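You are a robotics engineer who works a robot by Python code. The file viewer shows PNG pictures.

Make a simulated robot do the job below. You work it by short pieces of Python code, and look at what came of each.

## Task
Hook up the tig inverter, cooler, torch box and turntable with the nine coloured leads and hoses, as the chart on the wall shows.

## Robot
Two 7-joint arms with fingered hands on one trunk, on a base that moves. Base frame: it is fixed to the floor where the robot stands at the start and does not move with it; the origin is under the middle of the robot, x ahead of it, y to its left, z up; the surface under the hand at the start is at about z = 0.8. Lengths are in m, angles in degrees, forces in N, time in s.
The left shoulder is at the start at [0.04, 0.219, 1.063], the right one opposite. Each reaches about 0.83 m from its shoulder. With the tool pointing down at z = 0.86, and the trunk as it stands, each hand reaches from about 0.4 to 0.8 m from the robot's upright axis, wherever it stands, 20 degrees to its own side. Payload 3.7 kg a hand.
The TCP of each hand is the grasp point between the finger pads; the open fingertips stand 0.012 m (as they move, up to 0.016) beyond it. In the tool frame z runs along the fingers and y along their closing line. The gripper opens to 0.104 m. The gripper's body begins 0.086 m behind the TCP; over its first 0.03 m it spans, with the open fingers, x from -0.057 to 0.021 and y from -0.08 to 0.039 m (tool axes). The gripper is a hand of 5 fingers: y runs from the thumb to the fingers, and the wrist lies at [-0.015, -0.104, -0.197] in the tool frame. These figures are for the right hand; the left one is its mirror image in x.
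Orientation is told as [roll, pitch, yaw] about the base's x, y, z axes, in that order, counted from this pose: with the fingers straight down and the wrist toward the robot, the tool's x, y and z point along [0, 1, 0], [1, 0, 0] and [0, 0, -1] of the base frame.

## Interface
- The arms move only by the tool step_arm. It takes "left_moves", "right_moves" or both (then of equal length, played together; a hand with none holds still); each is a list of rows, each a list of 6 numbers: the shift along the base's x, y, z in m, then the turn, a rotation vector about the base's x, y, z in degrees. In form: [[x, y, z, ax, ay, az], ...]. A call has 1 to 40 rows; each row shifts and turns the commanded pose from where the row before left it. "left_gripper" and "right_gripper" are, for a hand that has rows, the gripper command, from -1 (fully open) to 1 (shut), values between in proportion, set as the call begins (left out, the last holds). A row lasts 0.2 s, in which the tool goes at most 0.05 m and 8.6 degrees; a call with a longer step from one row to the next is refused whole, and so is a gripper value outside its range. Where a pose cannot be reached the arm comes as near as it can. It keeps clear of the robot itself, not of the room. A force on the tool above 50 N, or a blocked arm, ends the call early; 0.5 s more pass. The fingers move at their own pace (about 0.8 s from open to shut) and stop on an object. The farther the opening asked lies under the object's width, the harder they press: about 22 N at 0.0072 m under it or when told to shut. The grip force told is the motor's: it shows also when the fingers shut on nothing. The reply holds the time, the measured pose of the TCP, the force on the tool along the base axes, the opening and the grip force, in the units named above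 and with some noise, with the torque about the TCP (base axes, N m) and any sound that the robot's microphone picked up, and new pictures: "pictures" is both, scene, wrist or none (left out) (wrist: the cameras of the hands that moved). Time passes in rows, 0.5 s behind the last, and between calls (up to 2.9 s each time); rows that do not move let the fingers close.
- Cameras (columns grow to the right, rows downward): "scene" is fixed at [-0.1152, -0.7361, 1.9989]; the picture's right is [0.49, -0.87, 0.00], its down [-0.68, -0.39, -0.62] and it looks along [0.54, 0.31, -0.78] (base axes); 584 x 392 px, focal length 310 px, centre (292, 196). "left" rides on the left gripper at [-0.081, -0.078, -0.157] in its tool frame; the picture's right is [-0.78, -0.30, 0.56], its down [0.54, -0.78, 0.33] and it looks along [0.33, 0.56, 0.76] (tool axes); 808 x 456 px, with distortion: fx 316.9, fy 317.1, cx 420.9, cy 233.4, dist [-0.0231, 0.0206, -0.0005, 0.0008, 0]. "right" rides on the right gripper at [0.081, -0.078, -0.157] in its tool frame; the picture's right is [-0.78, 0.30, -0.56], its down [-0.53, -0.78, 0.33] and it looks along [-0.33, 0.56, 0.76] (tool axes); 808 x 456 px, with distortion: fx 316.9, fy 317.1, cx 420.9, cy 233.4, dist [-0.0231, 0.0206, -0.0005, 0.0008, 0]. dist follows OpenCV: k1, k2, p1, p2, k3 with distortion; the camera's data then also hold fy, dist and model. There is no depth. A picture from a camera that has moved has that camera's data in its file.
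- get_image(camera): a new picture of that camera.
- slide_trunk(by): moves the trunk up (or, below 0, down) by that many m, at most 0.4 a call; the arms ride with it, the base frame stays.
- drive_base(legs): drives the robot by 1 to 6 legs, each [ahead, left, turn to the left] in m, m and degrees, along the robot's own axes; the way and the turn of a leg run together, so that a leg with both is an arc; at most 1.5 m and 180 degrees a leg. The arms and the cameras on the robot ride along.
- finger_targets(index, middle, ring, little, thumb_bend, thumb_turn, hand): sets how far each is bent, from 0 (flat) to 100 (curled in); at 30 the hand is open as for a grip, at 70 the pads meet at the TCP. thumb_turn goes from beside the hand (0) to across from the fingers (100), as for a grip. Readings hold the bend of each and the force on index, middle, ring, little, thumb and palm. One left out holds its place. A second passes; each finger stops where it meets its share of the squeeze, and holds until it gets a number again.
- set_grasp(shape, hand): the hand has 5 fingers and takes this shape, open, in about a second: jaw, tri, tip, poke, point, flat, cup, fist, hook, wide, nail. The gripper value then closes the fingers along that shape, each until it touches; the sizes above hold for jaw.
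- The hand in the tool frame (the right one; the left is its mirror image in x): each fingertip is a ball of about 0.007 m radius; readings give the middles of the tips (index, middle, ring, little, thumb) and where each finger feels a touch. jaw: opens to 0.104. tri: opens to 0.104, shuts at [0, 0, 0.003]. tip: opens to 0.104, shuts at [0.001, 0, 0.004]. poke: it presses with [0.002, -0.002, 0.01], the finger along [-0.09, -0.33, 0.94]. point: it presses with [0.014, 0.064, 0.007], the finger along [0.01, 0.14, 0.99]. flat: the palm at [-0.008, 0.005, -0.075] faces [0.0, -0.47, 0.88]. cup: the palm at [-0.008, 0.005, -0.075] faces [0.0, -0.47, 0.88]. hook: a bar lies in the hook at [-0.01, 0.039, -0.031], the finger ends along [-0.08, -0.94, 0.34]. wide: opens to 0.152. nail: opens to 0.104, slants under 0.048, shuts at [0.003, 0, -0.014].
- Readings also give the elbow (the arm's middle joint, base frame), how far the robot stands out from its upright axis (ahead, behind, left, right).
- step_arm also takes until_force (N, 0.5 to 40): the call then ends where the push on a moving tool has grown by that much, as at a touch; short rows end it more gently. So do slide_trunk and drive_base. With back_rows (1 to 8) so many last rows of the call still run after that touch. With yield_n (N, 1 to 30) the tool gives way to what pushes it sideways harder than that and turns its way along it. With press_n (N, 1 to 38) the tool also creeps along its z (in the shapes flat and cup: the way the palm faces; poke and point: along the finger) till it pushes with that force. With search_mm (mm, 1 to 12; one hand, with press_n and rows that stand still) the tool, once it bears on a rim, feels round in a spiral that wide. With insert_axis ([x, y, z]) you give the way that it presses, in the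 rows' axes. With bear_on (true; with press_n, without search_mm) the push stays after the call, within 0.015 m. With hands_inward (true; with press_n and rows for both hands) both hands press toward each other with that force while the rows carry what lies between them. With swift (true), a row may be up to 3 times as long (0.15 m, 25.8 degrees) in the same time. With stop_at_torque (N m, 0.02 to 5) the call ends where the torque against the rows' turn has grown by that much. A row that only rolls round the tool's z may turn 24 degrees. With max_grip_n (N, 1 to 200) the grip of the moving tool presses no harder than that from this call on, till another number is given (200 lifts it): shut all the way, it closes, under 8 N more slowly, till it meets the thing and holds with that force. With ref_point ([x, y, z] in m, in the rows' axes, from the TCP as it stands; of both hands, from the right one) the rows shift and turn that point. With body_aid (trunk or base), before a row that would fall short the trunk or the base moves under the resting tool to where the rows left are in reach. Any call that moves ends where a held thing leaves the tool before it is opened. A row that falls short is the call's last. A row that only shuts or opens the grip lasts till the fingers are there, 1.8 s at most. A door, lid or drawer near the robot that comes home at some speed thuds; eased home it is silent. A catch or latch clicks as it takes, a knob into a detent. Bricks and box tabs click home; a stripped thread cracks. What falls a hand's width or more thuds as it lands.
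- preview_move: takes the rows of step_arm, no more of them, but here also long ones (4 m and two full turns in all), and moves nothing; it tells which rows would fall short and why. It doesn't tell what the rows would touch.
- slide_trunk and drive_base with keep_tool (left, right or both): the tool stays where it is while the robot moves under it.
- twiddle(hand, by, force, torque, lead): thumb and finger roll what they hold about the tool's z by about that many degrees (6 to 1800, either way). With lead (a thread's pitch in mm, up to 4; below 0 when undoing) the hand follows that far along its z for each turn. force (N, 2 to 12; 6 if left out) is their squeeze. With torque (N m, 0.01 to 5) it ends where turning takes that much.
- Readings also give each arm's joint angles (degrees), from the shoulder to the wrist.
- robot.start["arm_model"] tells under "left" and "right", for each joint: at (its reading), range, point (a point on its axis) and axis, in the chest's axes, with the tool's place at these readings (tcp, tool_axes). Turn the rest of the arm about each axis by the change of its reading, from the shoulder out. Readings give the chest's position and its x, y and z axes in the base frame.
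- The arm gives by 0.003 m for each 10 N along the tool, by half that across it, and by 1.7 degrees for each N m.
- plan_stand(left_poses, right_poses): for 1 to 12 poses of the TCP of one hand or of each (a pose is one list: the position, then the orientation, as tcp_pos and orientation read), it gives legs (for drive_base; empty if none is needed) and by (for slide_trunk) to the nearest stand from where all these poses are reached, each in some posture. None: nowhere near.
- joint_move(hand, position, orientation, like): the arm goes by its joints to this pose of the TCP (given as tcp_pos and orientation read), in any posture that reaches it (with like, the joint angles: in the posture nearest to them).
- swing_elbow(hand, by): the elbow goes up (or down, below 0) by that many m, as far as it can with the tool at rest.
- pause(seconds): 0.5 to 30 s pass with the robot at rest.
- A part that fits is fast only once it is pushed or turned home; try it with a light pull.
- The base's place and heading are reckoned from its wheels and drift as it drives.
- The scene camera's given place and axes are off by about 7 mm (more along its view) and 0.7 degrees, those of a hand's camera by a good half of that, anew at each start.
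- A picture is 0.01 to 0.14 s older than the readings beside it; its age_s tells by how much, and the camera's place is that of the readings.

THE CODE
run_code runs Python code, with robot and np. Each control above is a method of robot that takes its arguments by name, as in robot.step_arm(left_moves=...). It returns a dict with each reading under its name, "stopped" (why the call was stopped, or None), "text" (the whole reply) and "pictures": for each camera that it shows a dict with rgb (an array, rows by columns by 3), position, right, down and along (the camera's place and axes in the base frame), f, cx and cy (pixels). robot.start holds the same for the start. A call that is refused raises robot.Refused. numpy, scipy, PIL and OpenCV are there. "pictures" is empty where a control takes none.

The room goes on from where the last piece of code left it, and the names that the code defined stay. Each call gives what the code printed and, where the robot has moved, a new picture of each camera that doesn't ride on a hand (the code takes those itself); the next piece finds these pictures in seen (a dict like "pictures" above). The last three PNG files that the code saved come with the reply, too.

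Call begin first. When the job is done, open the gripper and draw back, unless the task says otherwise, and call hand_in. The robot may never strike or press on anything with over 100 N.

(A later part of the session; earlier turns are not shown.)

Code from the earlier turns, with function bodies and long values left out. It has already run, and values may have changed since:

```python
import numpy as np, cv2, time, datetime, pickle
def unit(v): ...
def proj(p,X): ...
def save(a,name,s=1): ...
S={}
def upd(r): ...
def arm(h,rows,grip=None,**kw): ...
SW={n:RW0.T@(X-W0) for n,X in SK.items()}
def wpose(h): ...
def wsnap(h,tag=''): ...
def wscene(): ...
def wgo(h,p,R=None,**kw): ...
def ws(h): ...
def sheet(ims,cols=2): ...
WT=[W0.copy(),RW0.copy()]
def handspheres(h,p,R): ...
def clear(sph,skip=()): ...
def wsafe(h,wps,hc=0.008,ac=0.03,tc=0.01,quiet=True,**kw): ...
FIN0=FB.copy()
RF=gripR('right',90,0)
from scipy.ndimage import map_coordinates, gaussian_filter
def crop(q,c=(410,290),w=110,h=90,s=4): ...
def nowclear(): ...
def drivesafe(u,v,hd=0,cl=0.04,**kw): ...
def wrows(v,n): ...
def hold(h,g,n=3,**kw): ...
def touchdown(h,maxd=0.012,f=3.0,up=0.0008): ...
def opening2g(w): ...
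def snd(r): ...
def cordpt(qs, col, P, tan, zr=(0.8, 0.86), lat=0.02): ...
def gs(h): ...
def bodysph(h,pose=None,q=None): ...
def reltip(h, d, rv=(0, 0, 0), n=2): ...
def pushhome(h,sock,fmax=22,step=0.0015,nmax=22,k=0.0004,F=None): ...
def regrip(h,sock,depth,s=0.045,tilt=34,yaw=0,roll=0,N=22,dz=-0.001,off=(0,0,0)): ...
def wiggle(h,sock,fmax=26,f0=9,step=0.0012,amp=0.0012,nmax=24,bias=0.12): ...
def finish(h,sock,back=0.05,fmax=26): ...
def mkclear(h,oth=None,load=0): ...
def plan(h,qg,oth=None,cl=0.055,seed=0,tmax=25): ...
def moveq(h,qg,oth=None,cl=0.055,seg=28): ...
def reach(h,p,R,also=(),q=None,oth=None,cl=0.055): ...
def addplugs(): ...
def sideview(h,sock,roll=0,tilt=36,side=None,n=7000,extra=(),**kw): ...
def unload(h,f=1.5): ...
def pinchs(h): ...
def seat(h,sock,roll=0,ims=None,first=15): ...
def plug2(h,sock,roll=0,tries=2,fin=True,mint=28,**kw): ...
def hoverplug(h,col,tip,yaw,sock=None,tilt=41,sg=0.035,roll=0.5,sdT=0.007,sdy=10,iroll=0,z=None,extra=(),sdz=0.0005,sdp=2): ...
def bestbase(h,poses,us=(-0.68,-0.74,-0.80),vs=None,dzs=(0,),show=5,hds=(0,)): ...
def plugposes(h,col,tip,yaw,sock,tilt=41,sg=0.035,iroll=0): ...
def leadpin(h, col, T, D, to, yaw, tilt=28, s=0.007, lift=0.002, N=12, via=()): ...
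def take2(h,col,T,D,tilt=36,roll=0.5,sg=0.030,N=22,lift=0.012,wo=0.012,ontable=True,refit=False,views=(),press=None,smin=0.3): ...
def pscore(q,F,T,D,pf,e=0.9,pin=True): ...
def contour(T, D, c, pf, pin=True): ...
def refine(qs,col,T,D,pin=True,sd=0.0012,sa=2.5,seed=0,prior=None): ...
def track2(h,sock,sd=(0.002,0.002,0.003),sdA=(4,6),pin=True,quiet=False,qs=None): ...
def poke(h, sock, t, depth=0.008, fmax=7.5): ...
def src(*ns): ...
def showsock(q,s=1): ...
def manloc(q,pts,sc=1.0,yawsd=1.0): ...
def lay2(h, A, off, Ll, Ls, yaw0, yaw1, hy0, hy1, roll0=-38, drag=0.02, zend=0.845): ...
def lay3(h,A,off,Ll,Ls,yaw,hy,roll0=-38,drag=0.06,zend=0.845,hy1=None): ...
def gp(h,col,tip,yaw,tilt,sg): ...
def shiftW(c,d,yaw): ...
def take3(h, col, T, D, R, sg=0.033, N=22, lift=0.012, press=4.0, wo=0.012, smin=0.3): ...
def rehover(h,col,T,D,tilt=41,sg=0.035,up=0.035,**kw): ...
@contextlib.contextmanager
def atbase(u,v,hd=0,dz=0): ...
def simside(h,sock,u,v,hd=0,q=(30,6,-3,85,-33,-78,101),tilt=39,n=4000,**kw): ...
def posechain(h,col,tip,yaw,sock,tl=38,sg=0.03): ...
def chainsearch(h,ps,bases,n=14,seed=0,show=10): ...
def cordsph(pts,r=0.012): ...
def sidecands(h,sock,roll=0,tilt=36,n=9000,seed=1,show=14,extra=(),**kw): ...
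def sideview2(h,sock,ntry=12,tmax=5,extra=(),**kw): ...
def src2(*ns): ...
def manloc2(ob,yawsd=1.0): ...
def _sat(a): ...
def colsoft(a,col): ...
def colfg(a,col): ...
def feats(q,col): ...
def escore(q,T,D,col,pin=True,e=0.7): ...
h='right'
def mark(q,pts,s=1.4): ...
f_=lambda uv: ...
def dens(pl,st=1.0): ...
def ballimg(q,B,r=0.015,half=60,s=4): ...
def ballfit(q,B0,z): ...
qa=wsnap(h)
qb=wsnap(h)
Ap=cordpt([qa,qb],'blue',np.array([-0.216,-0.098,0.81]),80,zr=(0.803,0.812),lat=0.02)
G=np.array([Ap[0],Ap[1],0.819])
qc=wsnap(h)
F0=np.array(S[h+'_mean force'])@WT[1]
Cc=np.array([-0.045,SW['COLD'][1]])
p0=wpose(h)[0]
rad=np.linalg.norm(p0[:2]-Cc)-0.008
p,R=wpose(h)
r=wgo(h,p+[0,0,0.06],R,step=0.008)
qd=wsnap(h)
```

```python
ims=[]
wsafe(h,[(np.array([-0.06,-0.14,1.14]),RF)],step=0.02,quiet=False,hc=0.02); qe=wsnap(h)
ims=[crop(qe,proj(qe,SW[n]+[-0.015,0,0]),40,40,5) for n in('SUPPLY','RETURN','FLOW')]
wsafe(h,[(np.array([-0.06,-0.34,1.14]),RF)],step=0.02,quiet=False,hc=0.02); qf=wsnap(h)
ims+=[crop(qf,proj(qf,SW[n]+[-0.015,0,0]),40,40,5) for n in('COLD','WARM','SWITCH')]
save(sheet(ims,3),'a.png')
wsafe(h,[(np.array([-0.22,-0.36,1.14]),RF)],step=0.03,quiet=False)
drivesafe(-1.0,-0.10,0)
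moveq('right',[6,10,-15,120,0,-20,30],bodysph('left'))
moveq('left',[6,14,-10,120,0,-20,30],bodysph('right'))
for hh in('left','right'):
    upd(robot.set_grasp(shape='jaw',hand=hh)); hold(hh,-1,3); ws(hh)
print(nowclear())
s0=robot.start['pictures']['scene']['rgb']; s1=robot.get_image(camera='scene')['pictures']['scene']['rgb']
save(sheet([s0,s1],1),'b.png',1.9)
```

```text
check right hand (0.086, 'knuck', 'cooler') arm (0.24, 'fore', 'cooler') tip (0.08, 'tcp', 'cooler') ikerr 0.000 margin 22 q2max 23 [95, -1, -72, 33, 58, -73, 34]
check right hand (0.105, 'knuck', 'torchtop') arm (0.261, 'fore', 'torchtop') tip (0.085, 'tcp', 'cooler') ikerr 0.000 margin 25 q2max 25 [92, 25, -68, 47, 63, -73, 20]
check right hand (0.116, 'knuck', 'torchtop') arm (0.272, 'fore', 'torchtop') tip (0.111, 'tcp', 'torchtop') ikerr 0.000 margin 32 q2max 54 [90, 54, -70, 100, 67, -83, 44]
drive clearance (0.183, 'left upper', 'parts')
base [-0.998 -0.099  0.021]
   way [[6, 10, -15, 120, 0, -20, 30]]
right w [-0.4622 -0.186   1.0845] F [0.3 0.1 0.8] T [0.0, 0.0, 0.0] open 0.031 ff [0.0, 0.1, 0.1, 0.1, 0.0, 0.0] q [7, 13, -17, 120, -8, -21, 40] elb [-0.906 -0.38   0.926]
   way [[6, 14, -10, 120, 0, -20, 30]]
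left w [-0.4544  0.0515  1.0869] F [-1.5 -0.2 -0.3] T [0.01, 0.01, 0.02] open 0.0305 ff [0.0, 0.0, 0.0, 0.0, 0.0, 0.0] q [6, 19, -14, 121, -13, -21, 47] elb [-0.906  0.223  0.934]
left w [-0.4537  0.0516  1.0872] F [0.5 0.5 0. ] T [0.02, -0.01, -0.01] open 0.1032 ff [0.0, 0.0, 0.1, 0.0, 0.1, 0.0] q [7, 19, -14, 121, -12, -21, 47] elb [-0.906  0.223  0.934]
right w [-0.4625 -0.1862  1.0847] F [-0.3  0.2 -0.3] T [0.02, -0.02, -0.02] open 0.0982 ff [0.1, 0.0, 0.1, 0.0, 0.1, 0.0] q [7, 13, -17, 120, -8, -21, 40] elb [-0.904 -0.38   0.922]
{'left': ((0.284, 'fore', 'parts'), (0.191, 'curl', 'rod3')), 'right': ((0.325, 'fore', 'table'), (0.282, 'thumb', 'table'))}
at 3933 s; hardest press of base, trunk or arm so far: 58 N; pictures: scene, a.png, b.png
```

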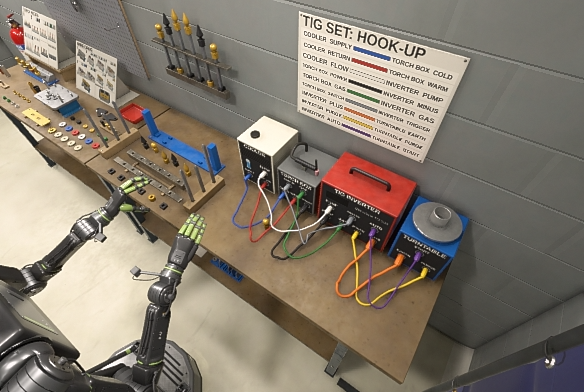

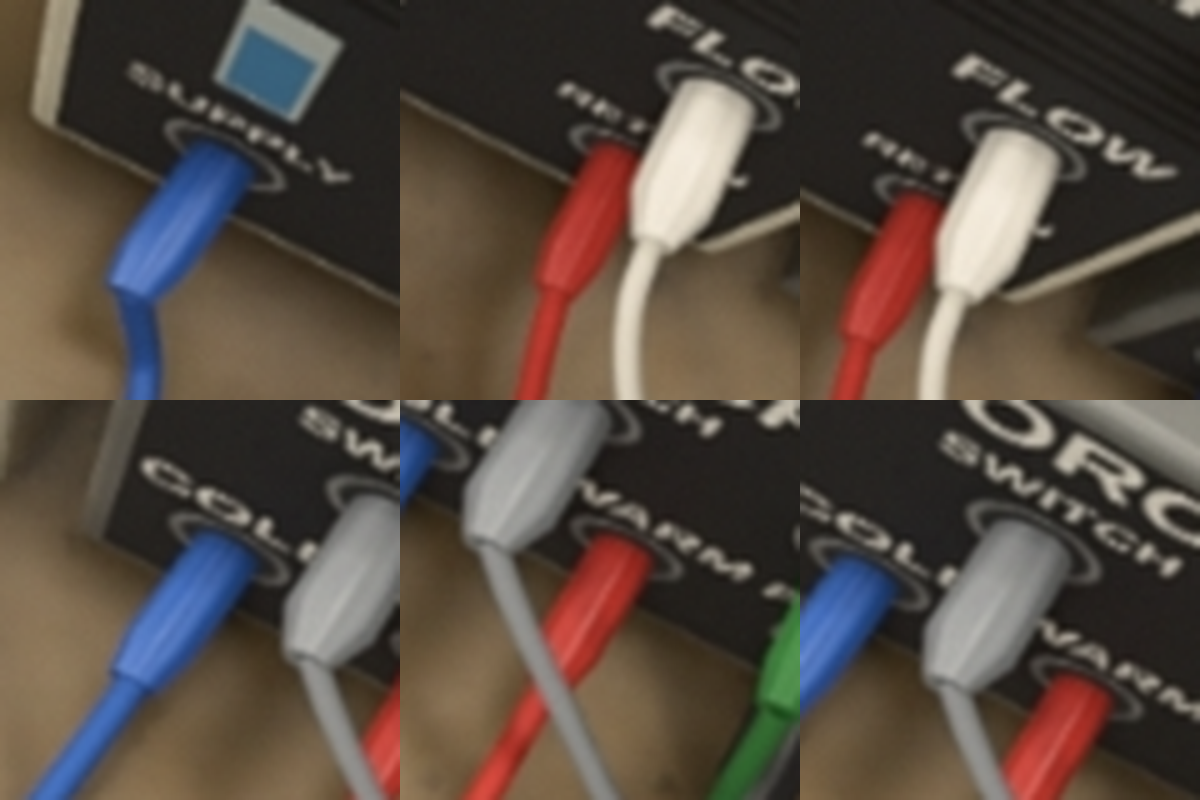

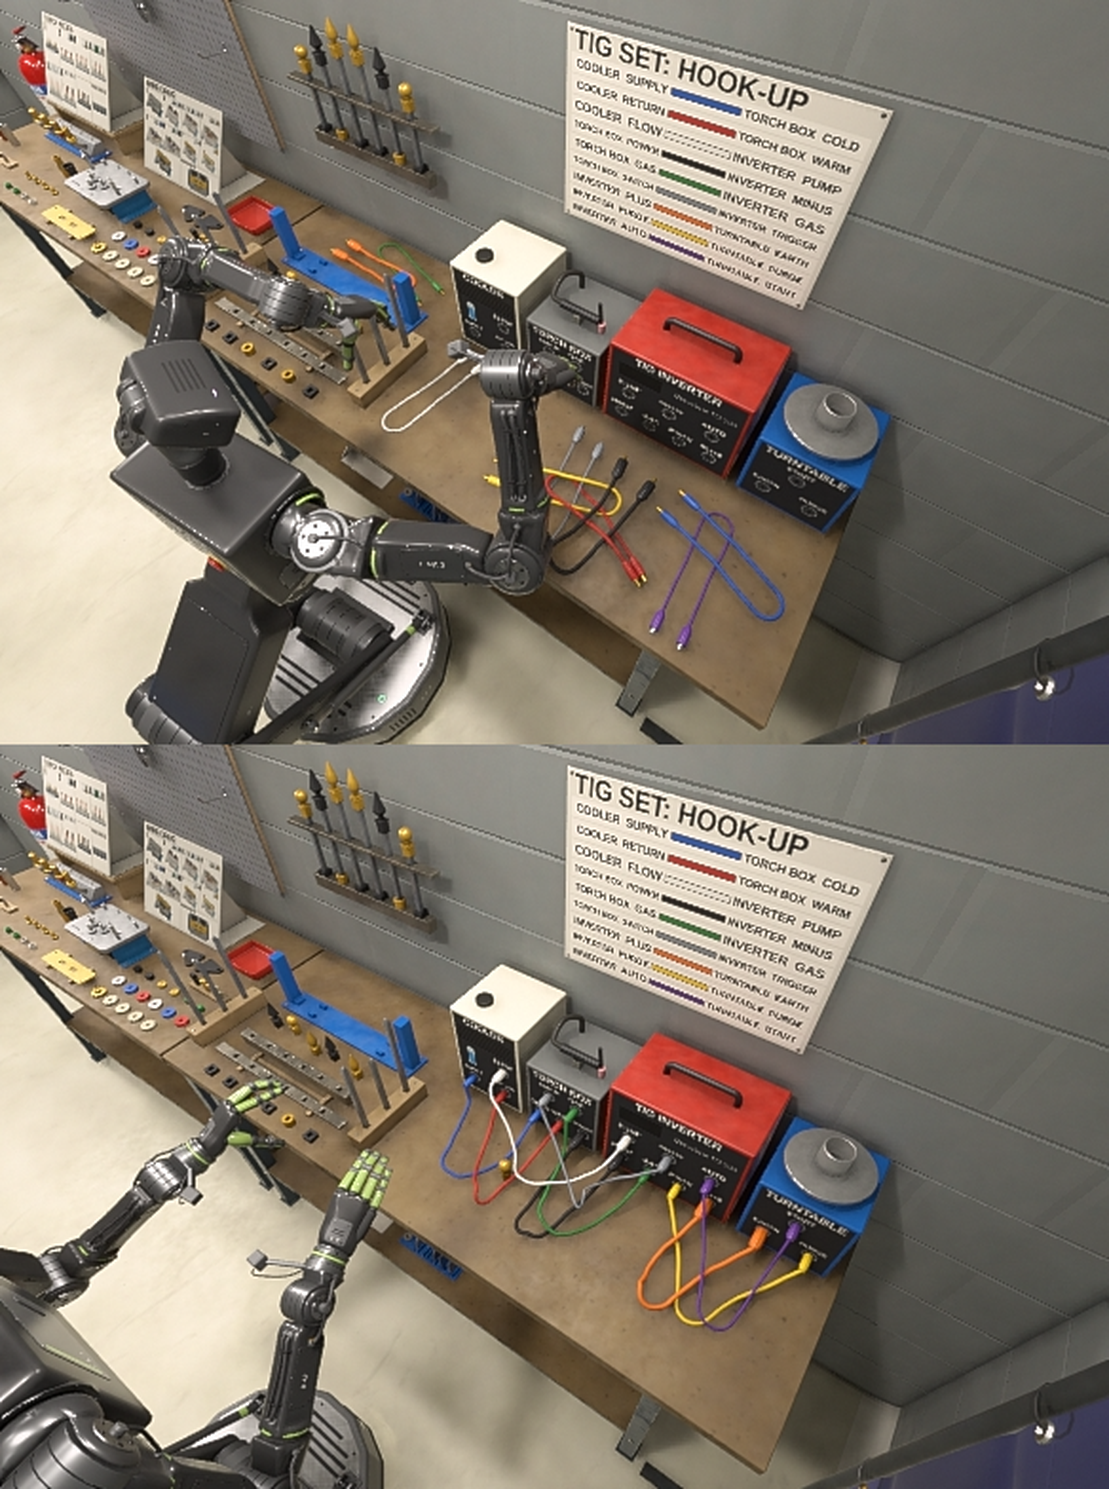

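```python
r=robot.pause(seconds=10); upd(r); snd(r)
s1=robot.get_image(camera='scene')['pictures']['scene']['rgb']
a=gaussian_filter(s0.astype(float),(1,1,0)); b=gaussian_filter(s1.astype(float),(1,1,0)); b*=np.median(a[:100,300:])/np.median(b[:100,300:])
d=np.linalg.norm(a-b,axis=2); o=s1.copy(); o[d>28]=(0.5*o[d>28]+[127,0,127]).astype(np.uint8); save(o,'a.png',2)
qs=wscene(); save(sheet([crop(qs,(330,215),120,100,4)],1),'b.png')
Bf=ballfit(qd,np.array([-0.168,-0.266,0.849]),0.849); print('finial now',Bf.round(3),'offset cm %.1f'%(100*np.linalg.norm((Bf-FIN0)[:2])), 'set down at', round(100*np.linalg.norm(np.array([-0.168,-0.266])-FIN0[:2]),1))
```

```text
finial now [-0.171 -0.263  0.849] offset cm 3.3 set down at 3.0
at 3943 s; hardest press of base, trunk or arm so far: 58 N; pictures: scene, a.png, b.png
```

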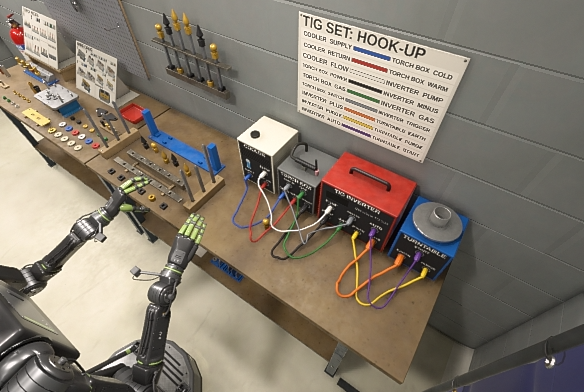

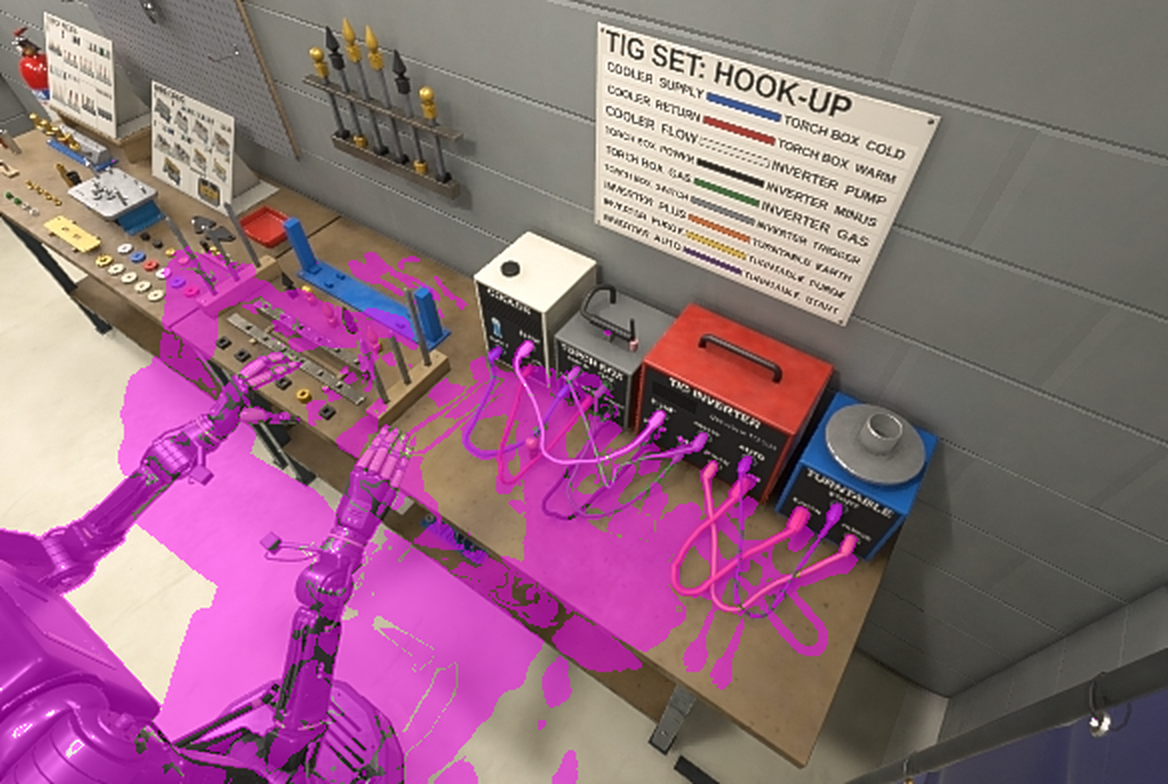

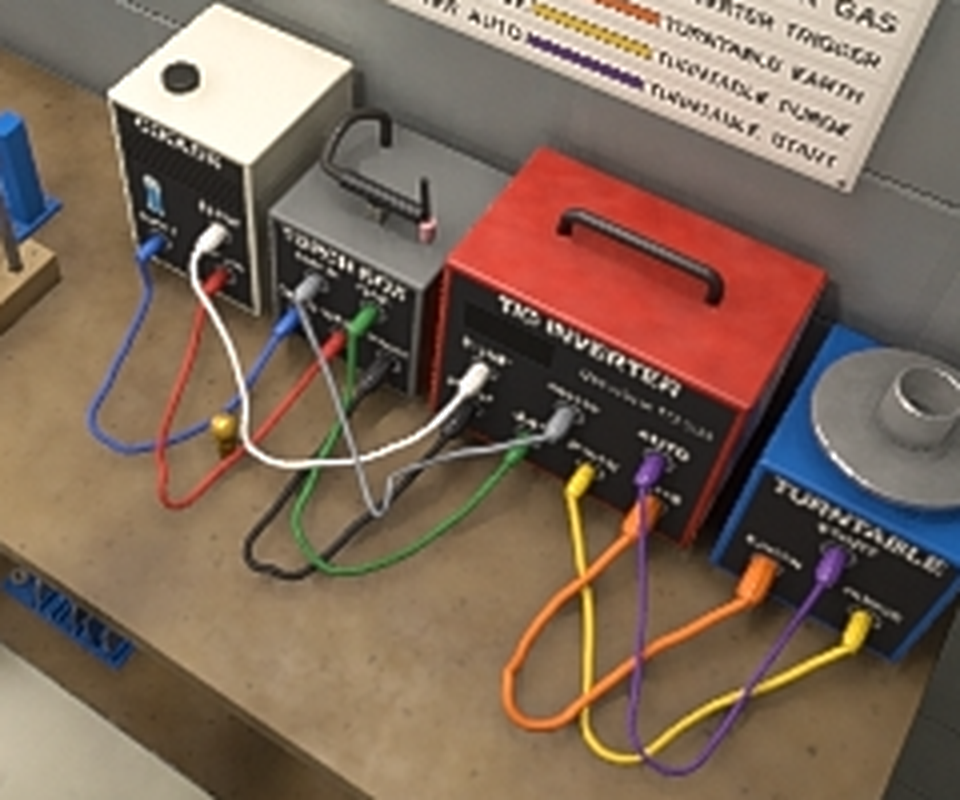

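Request:
hand_in()

```text
Handed in.
```

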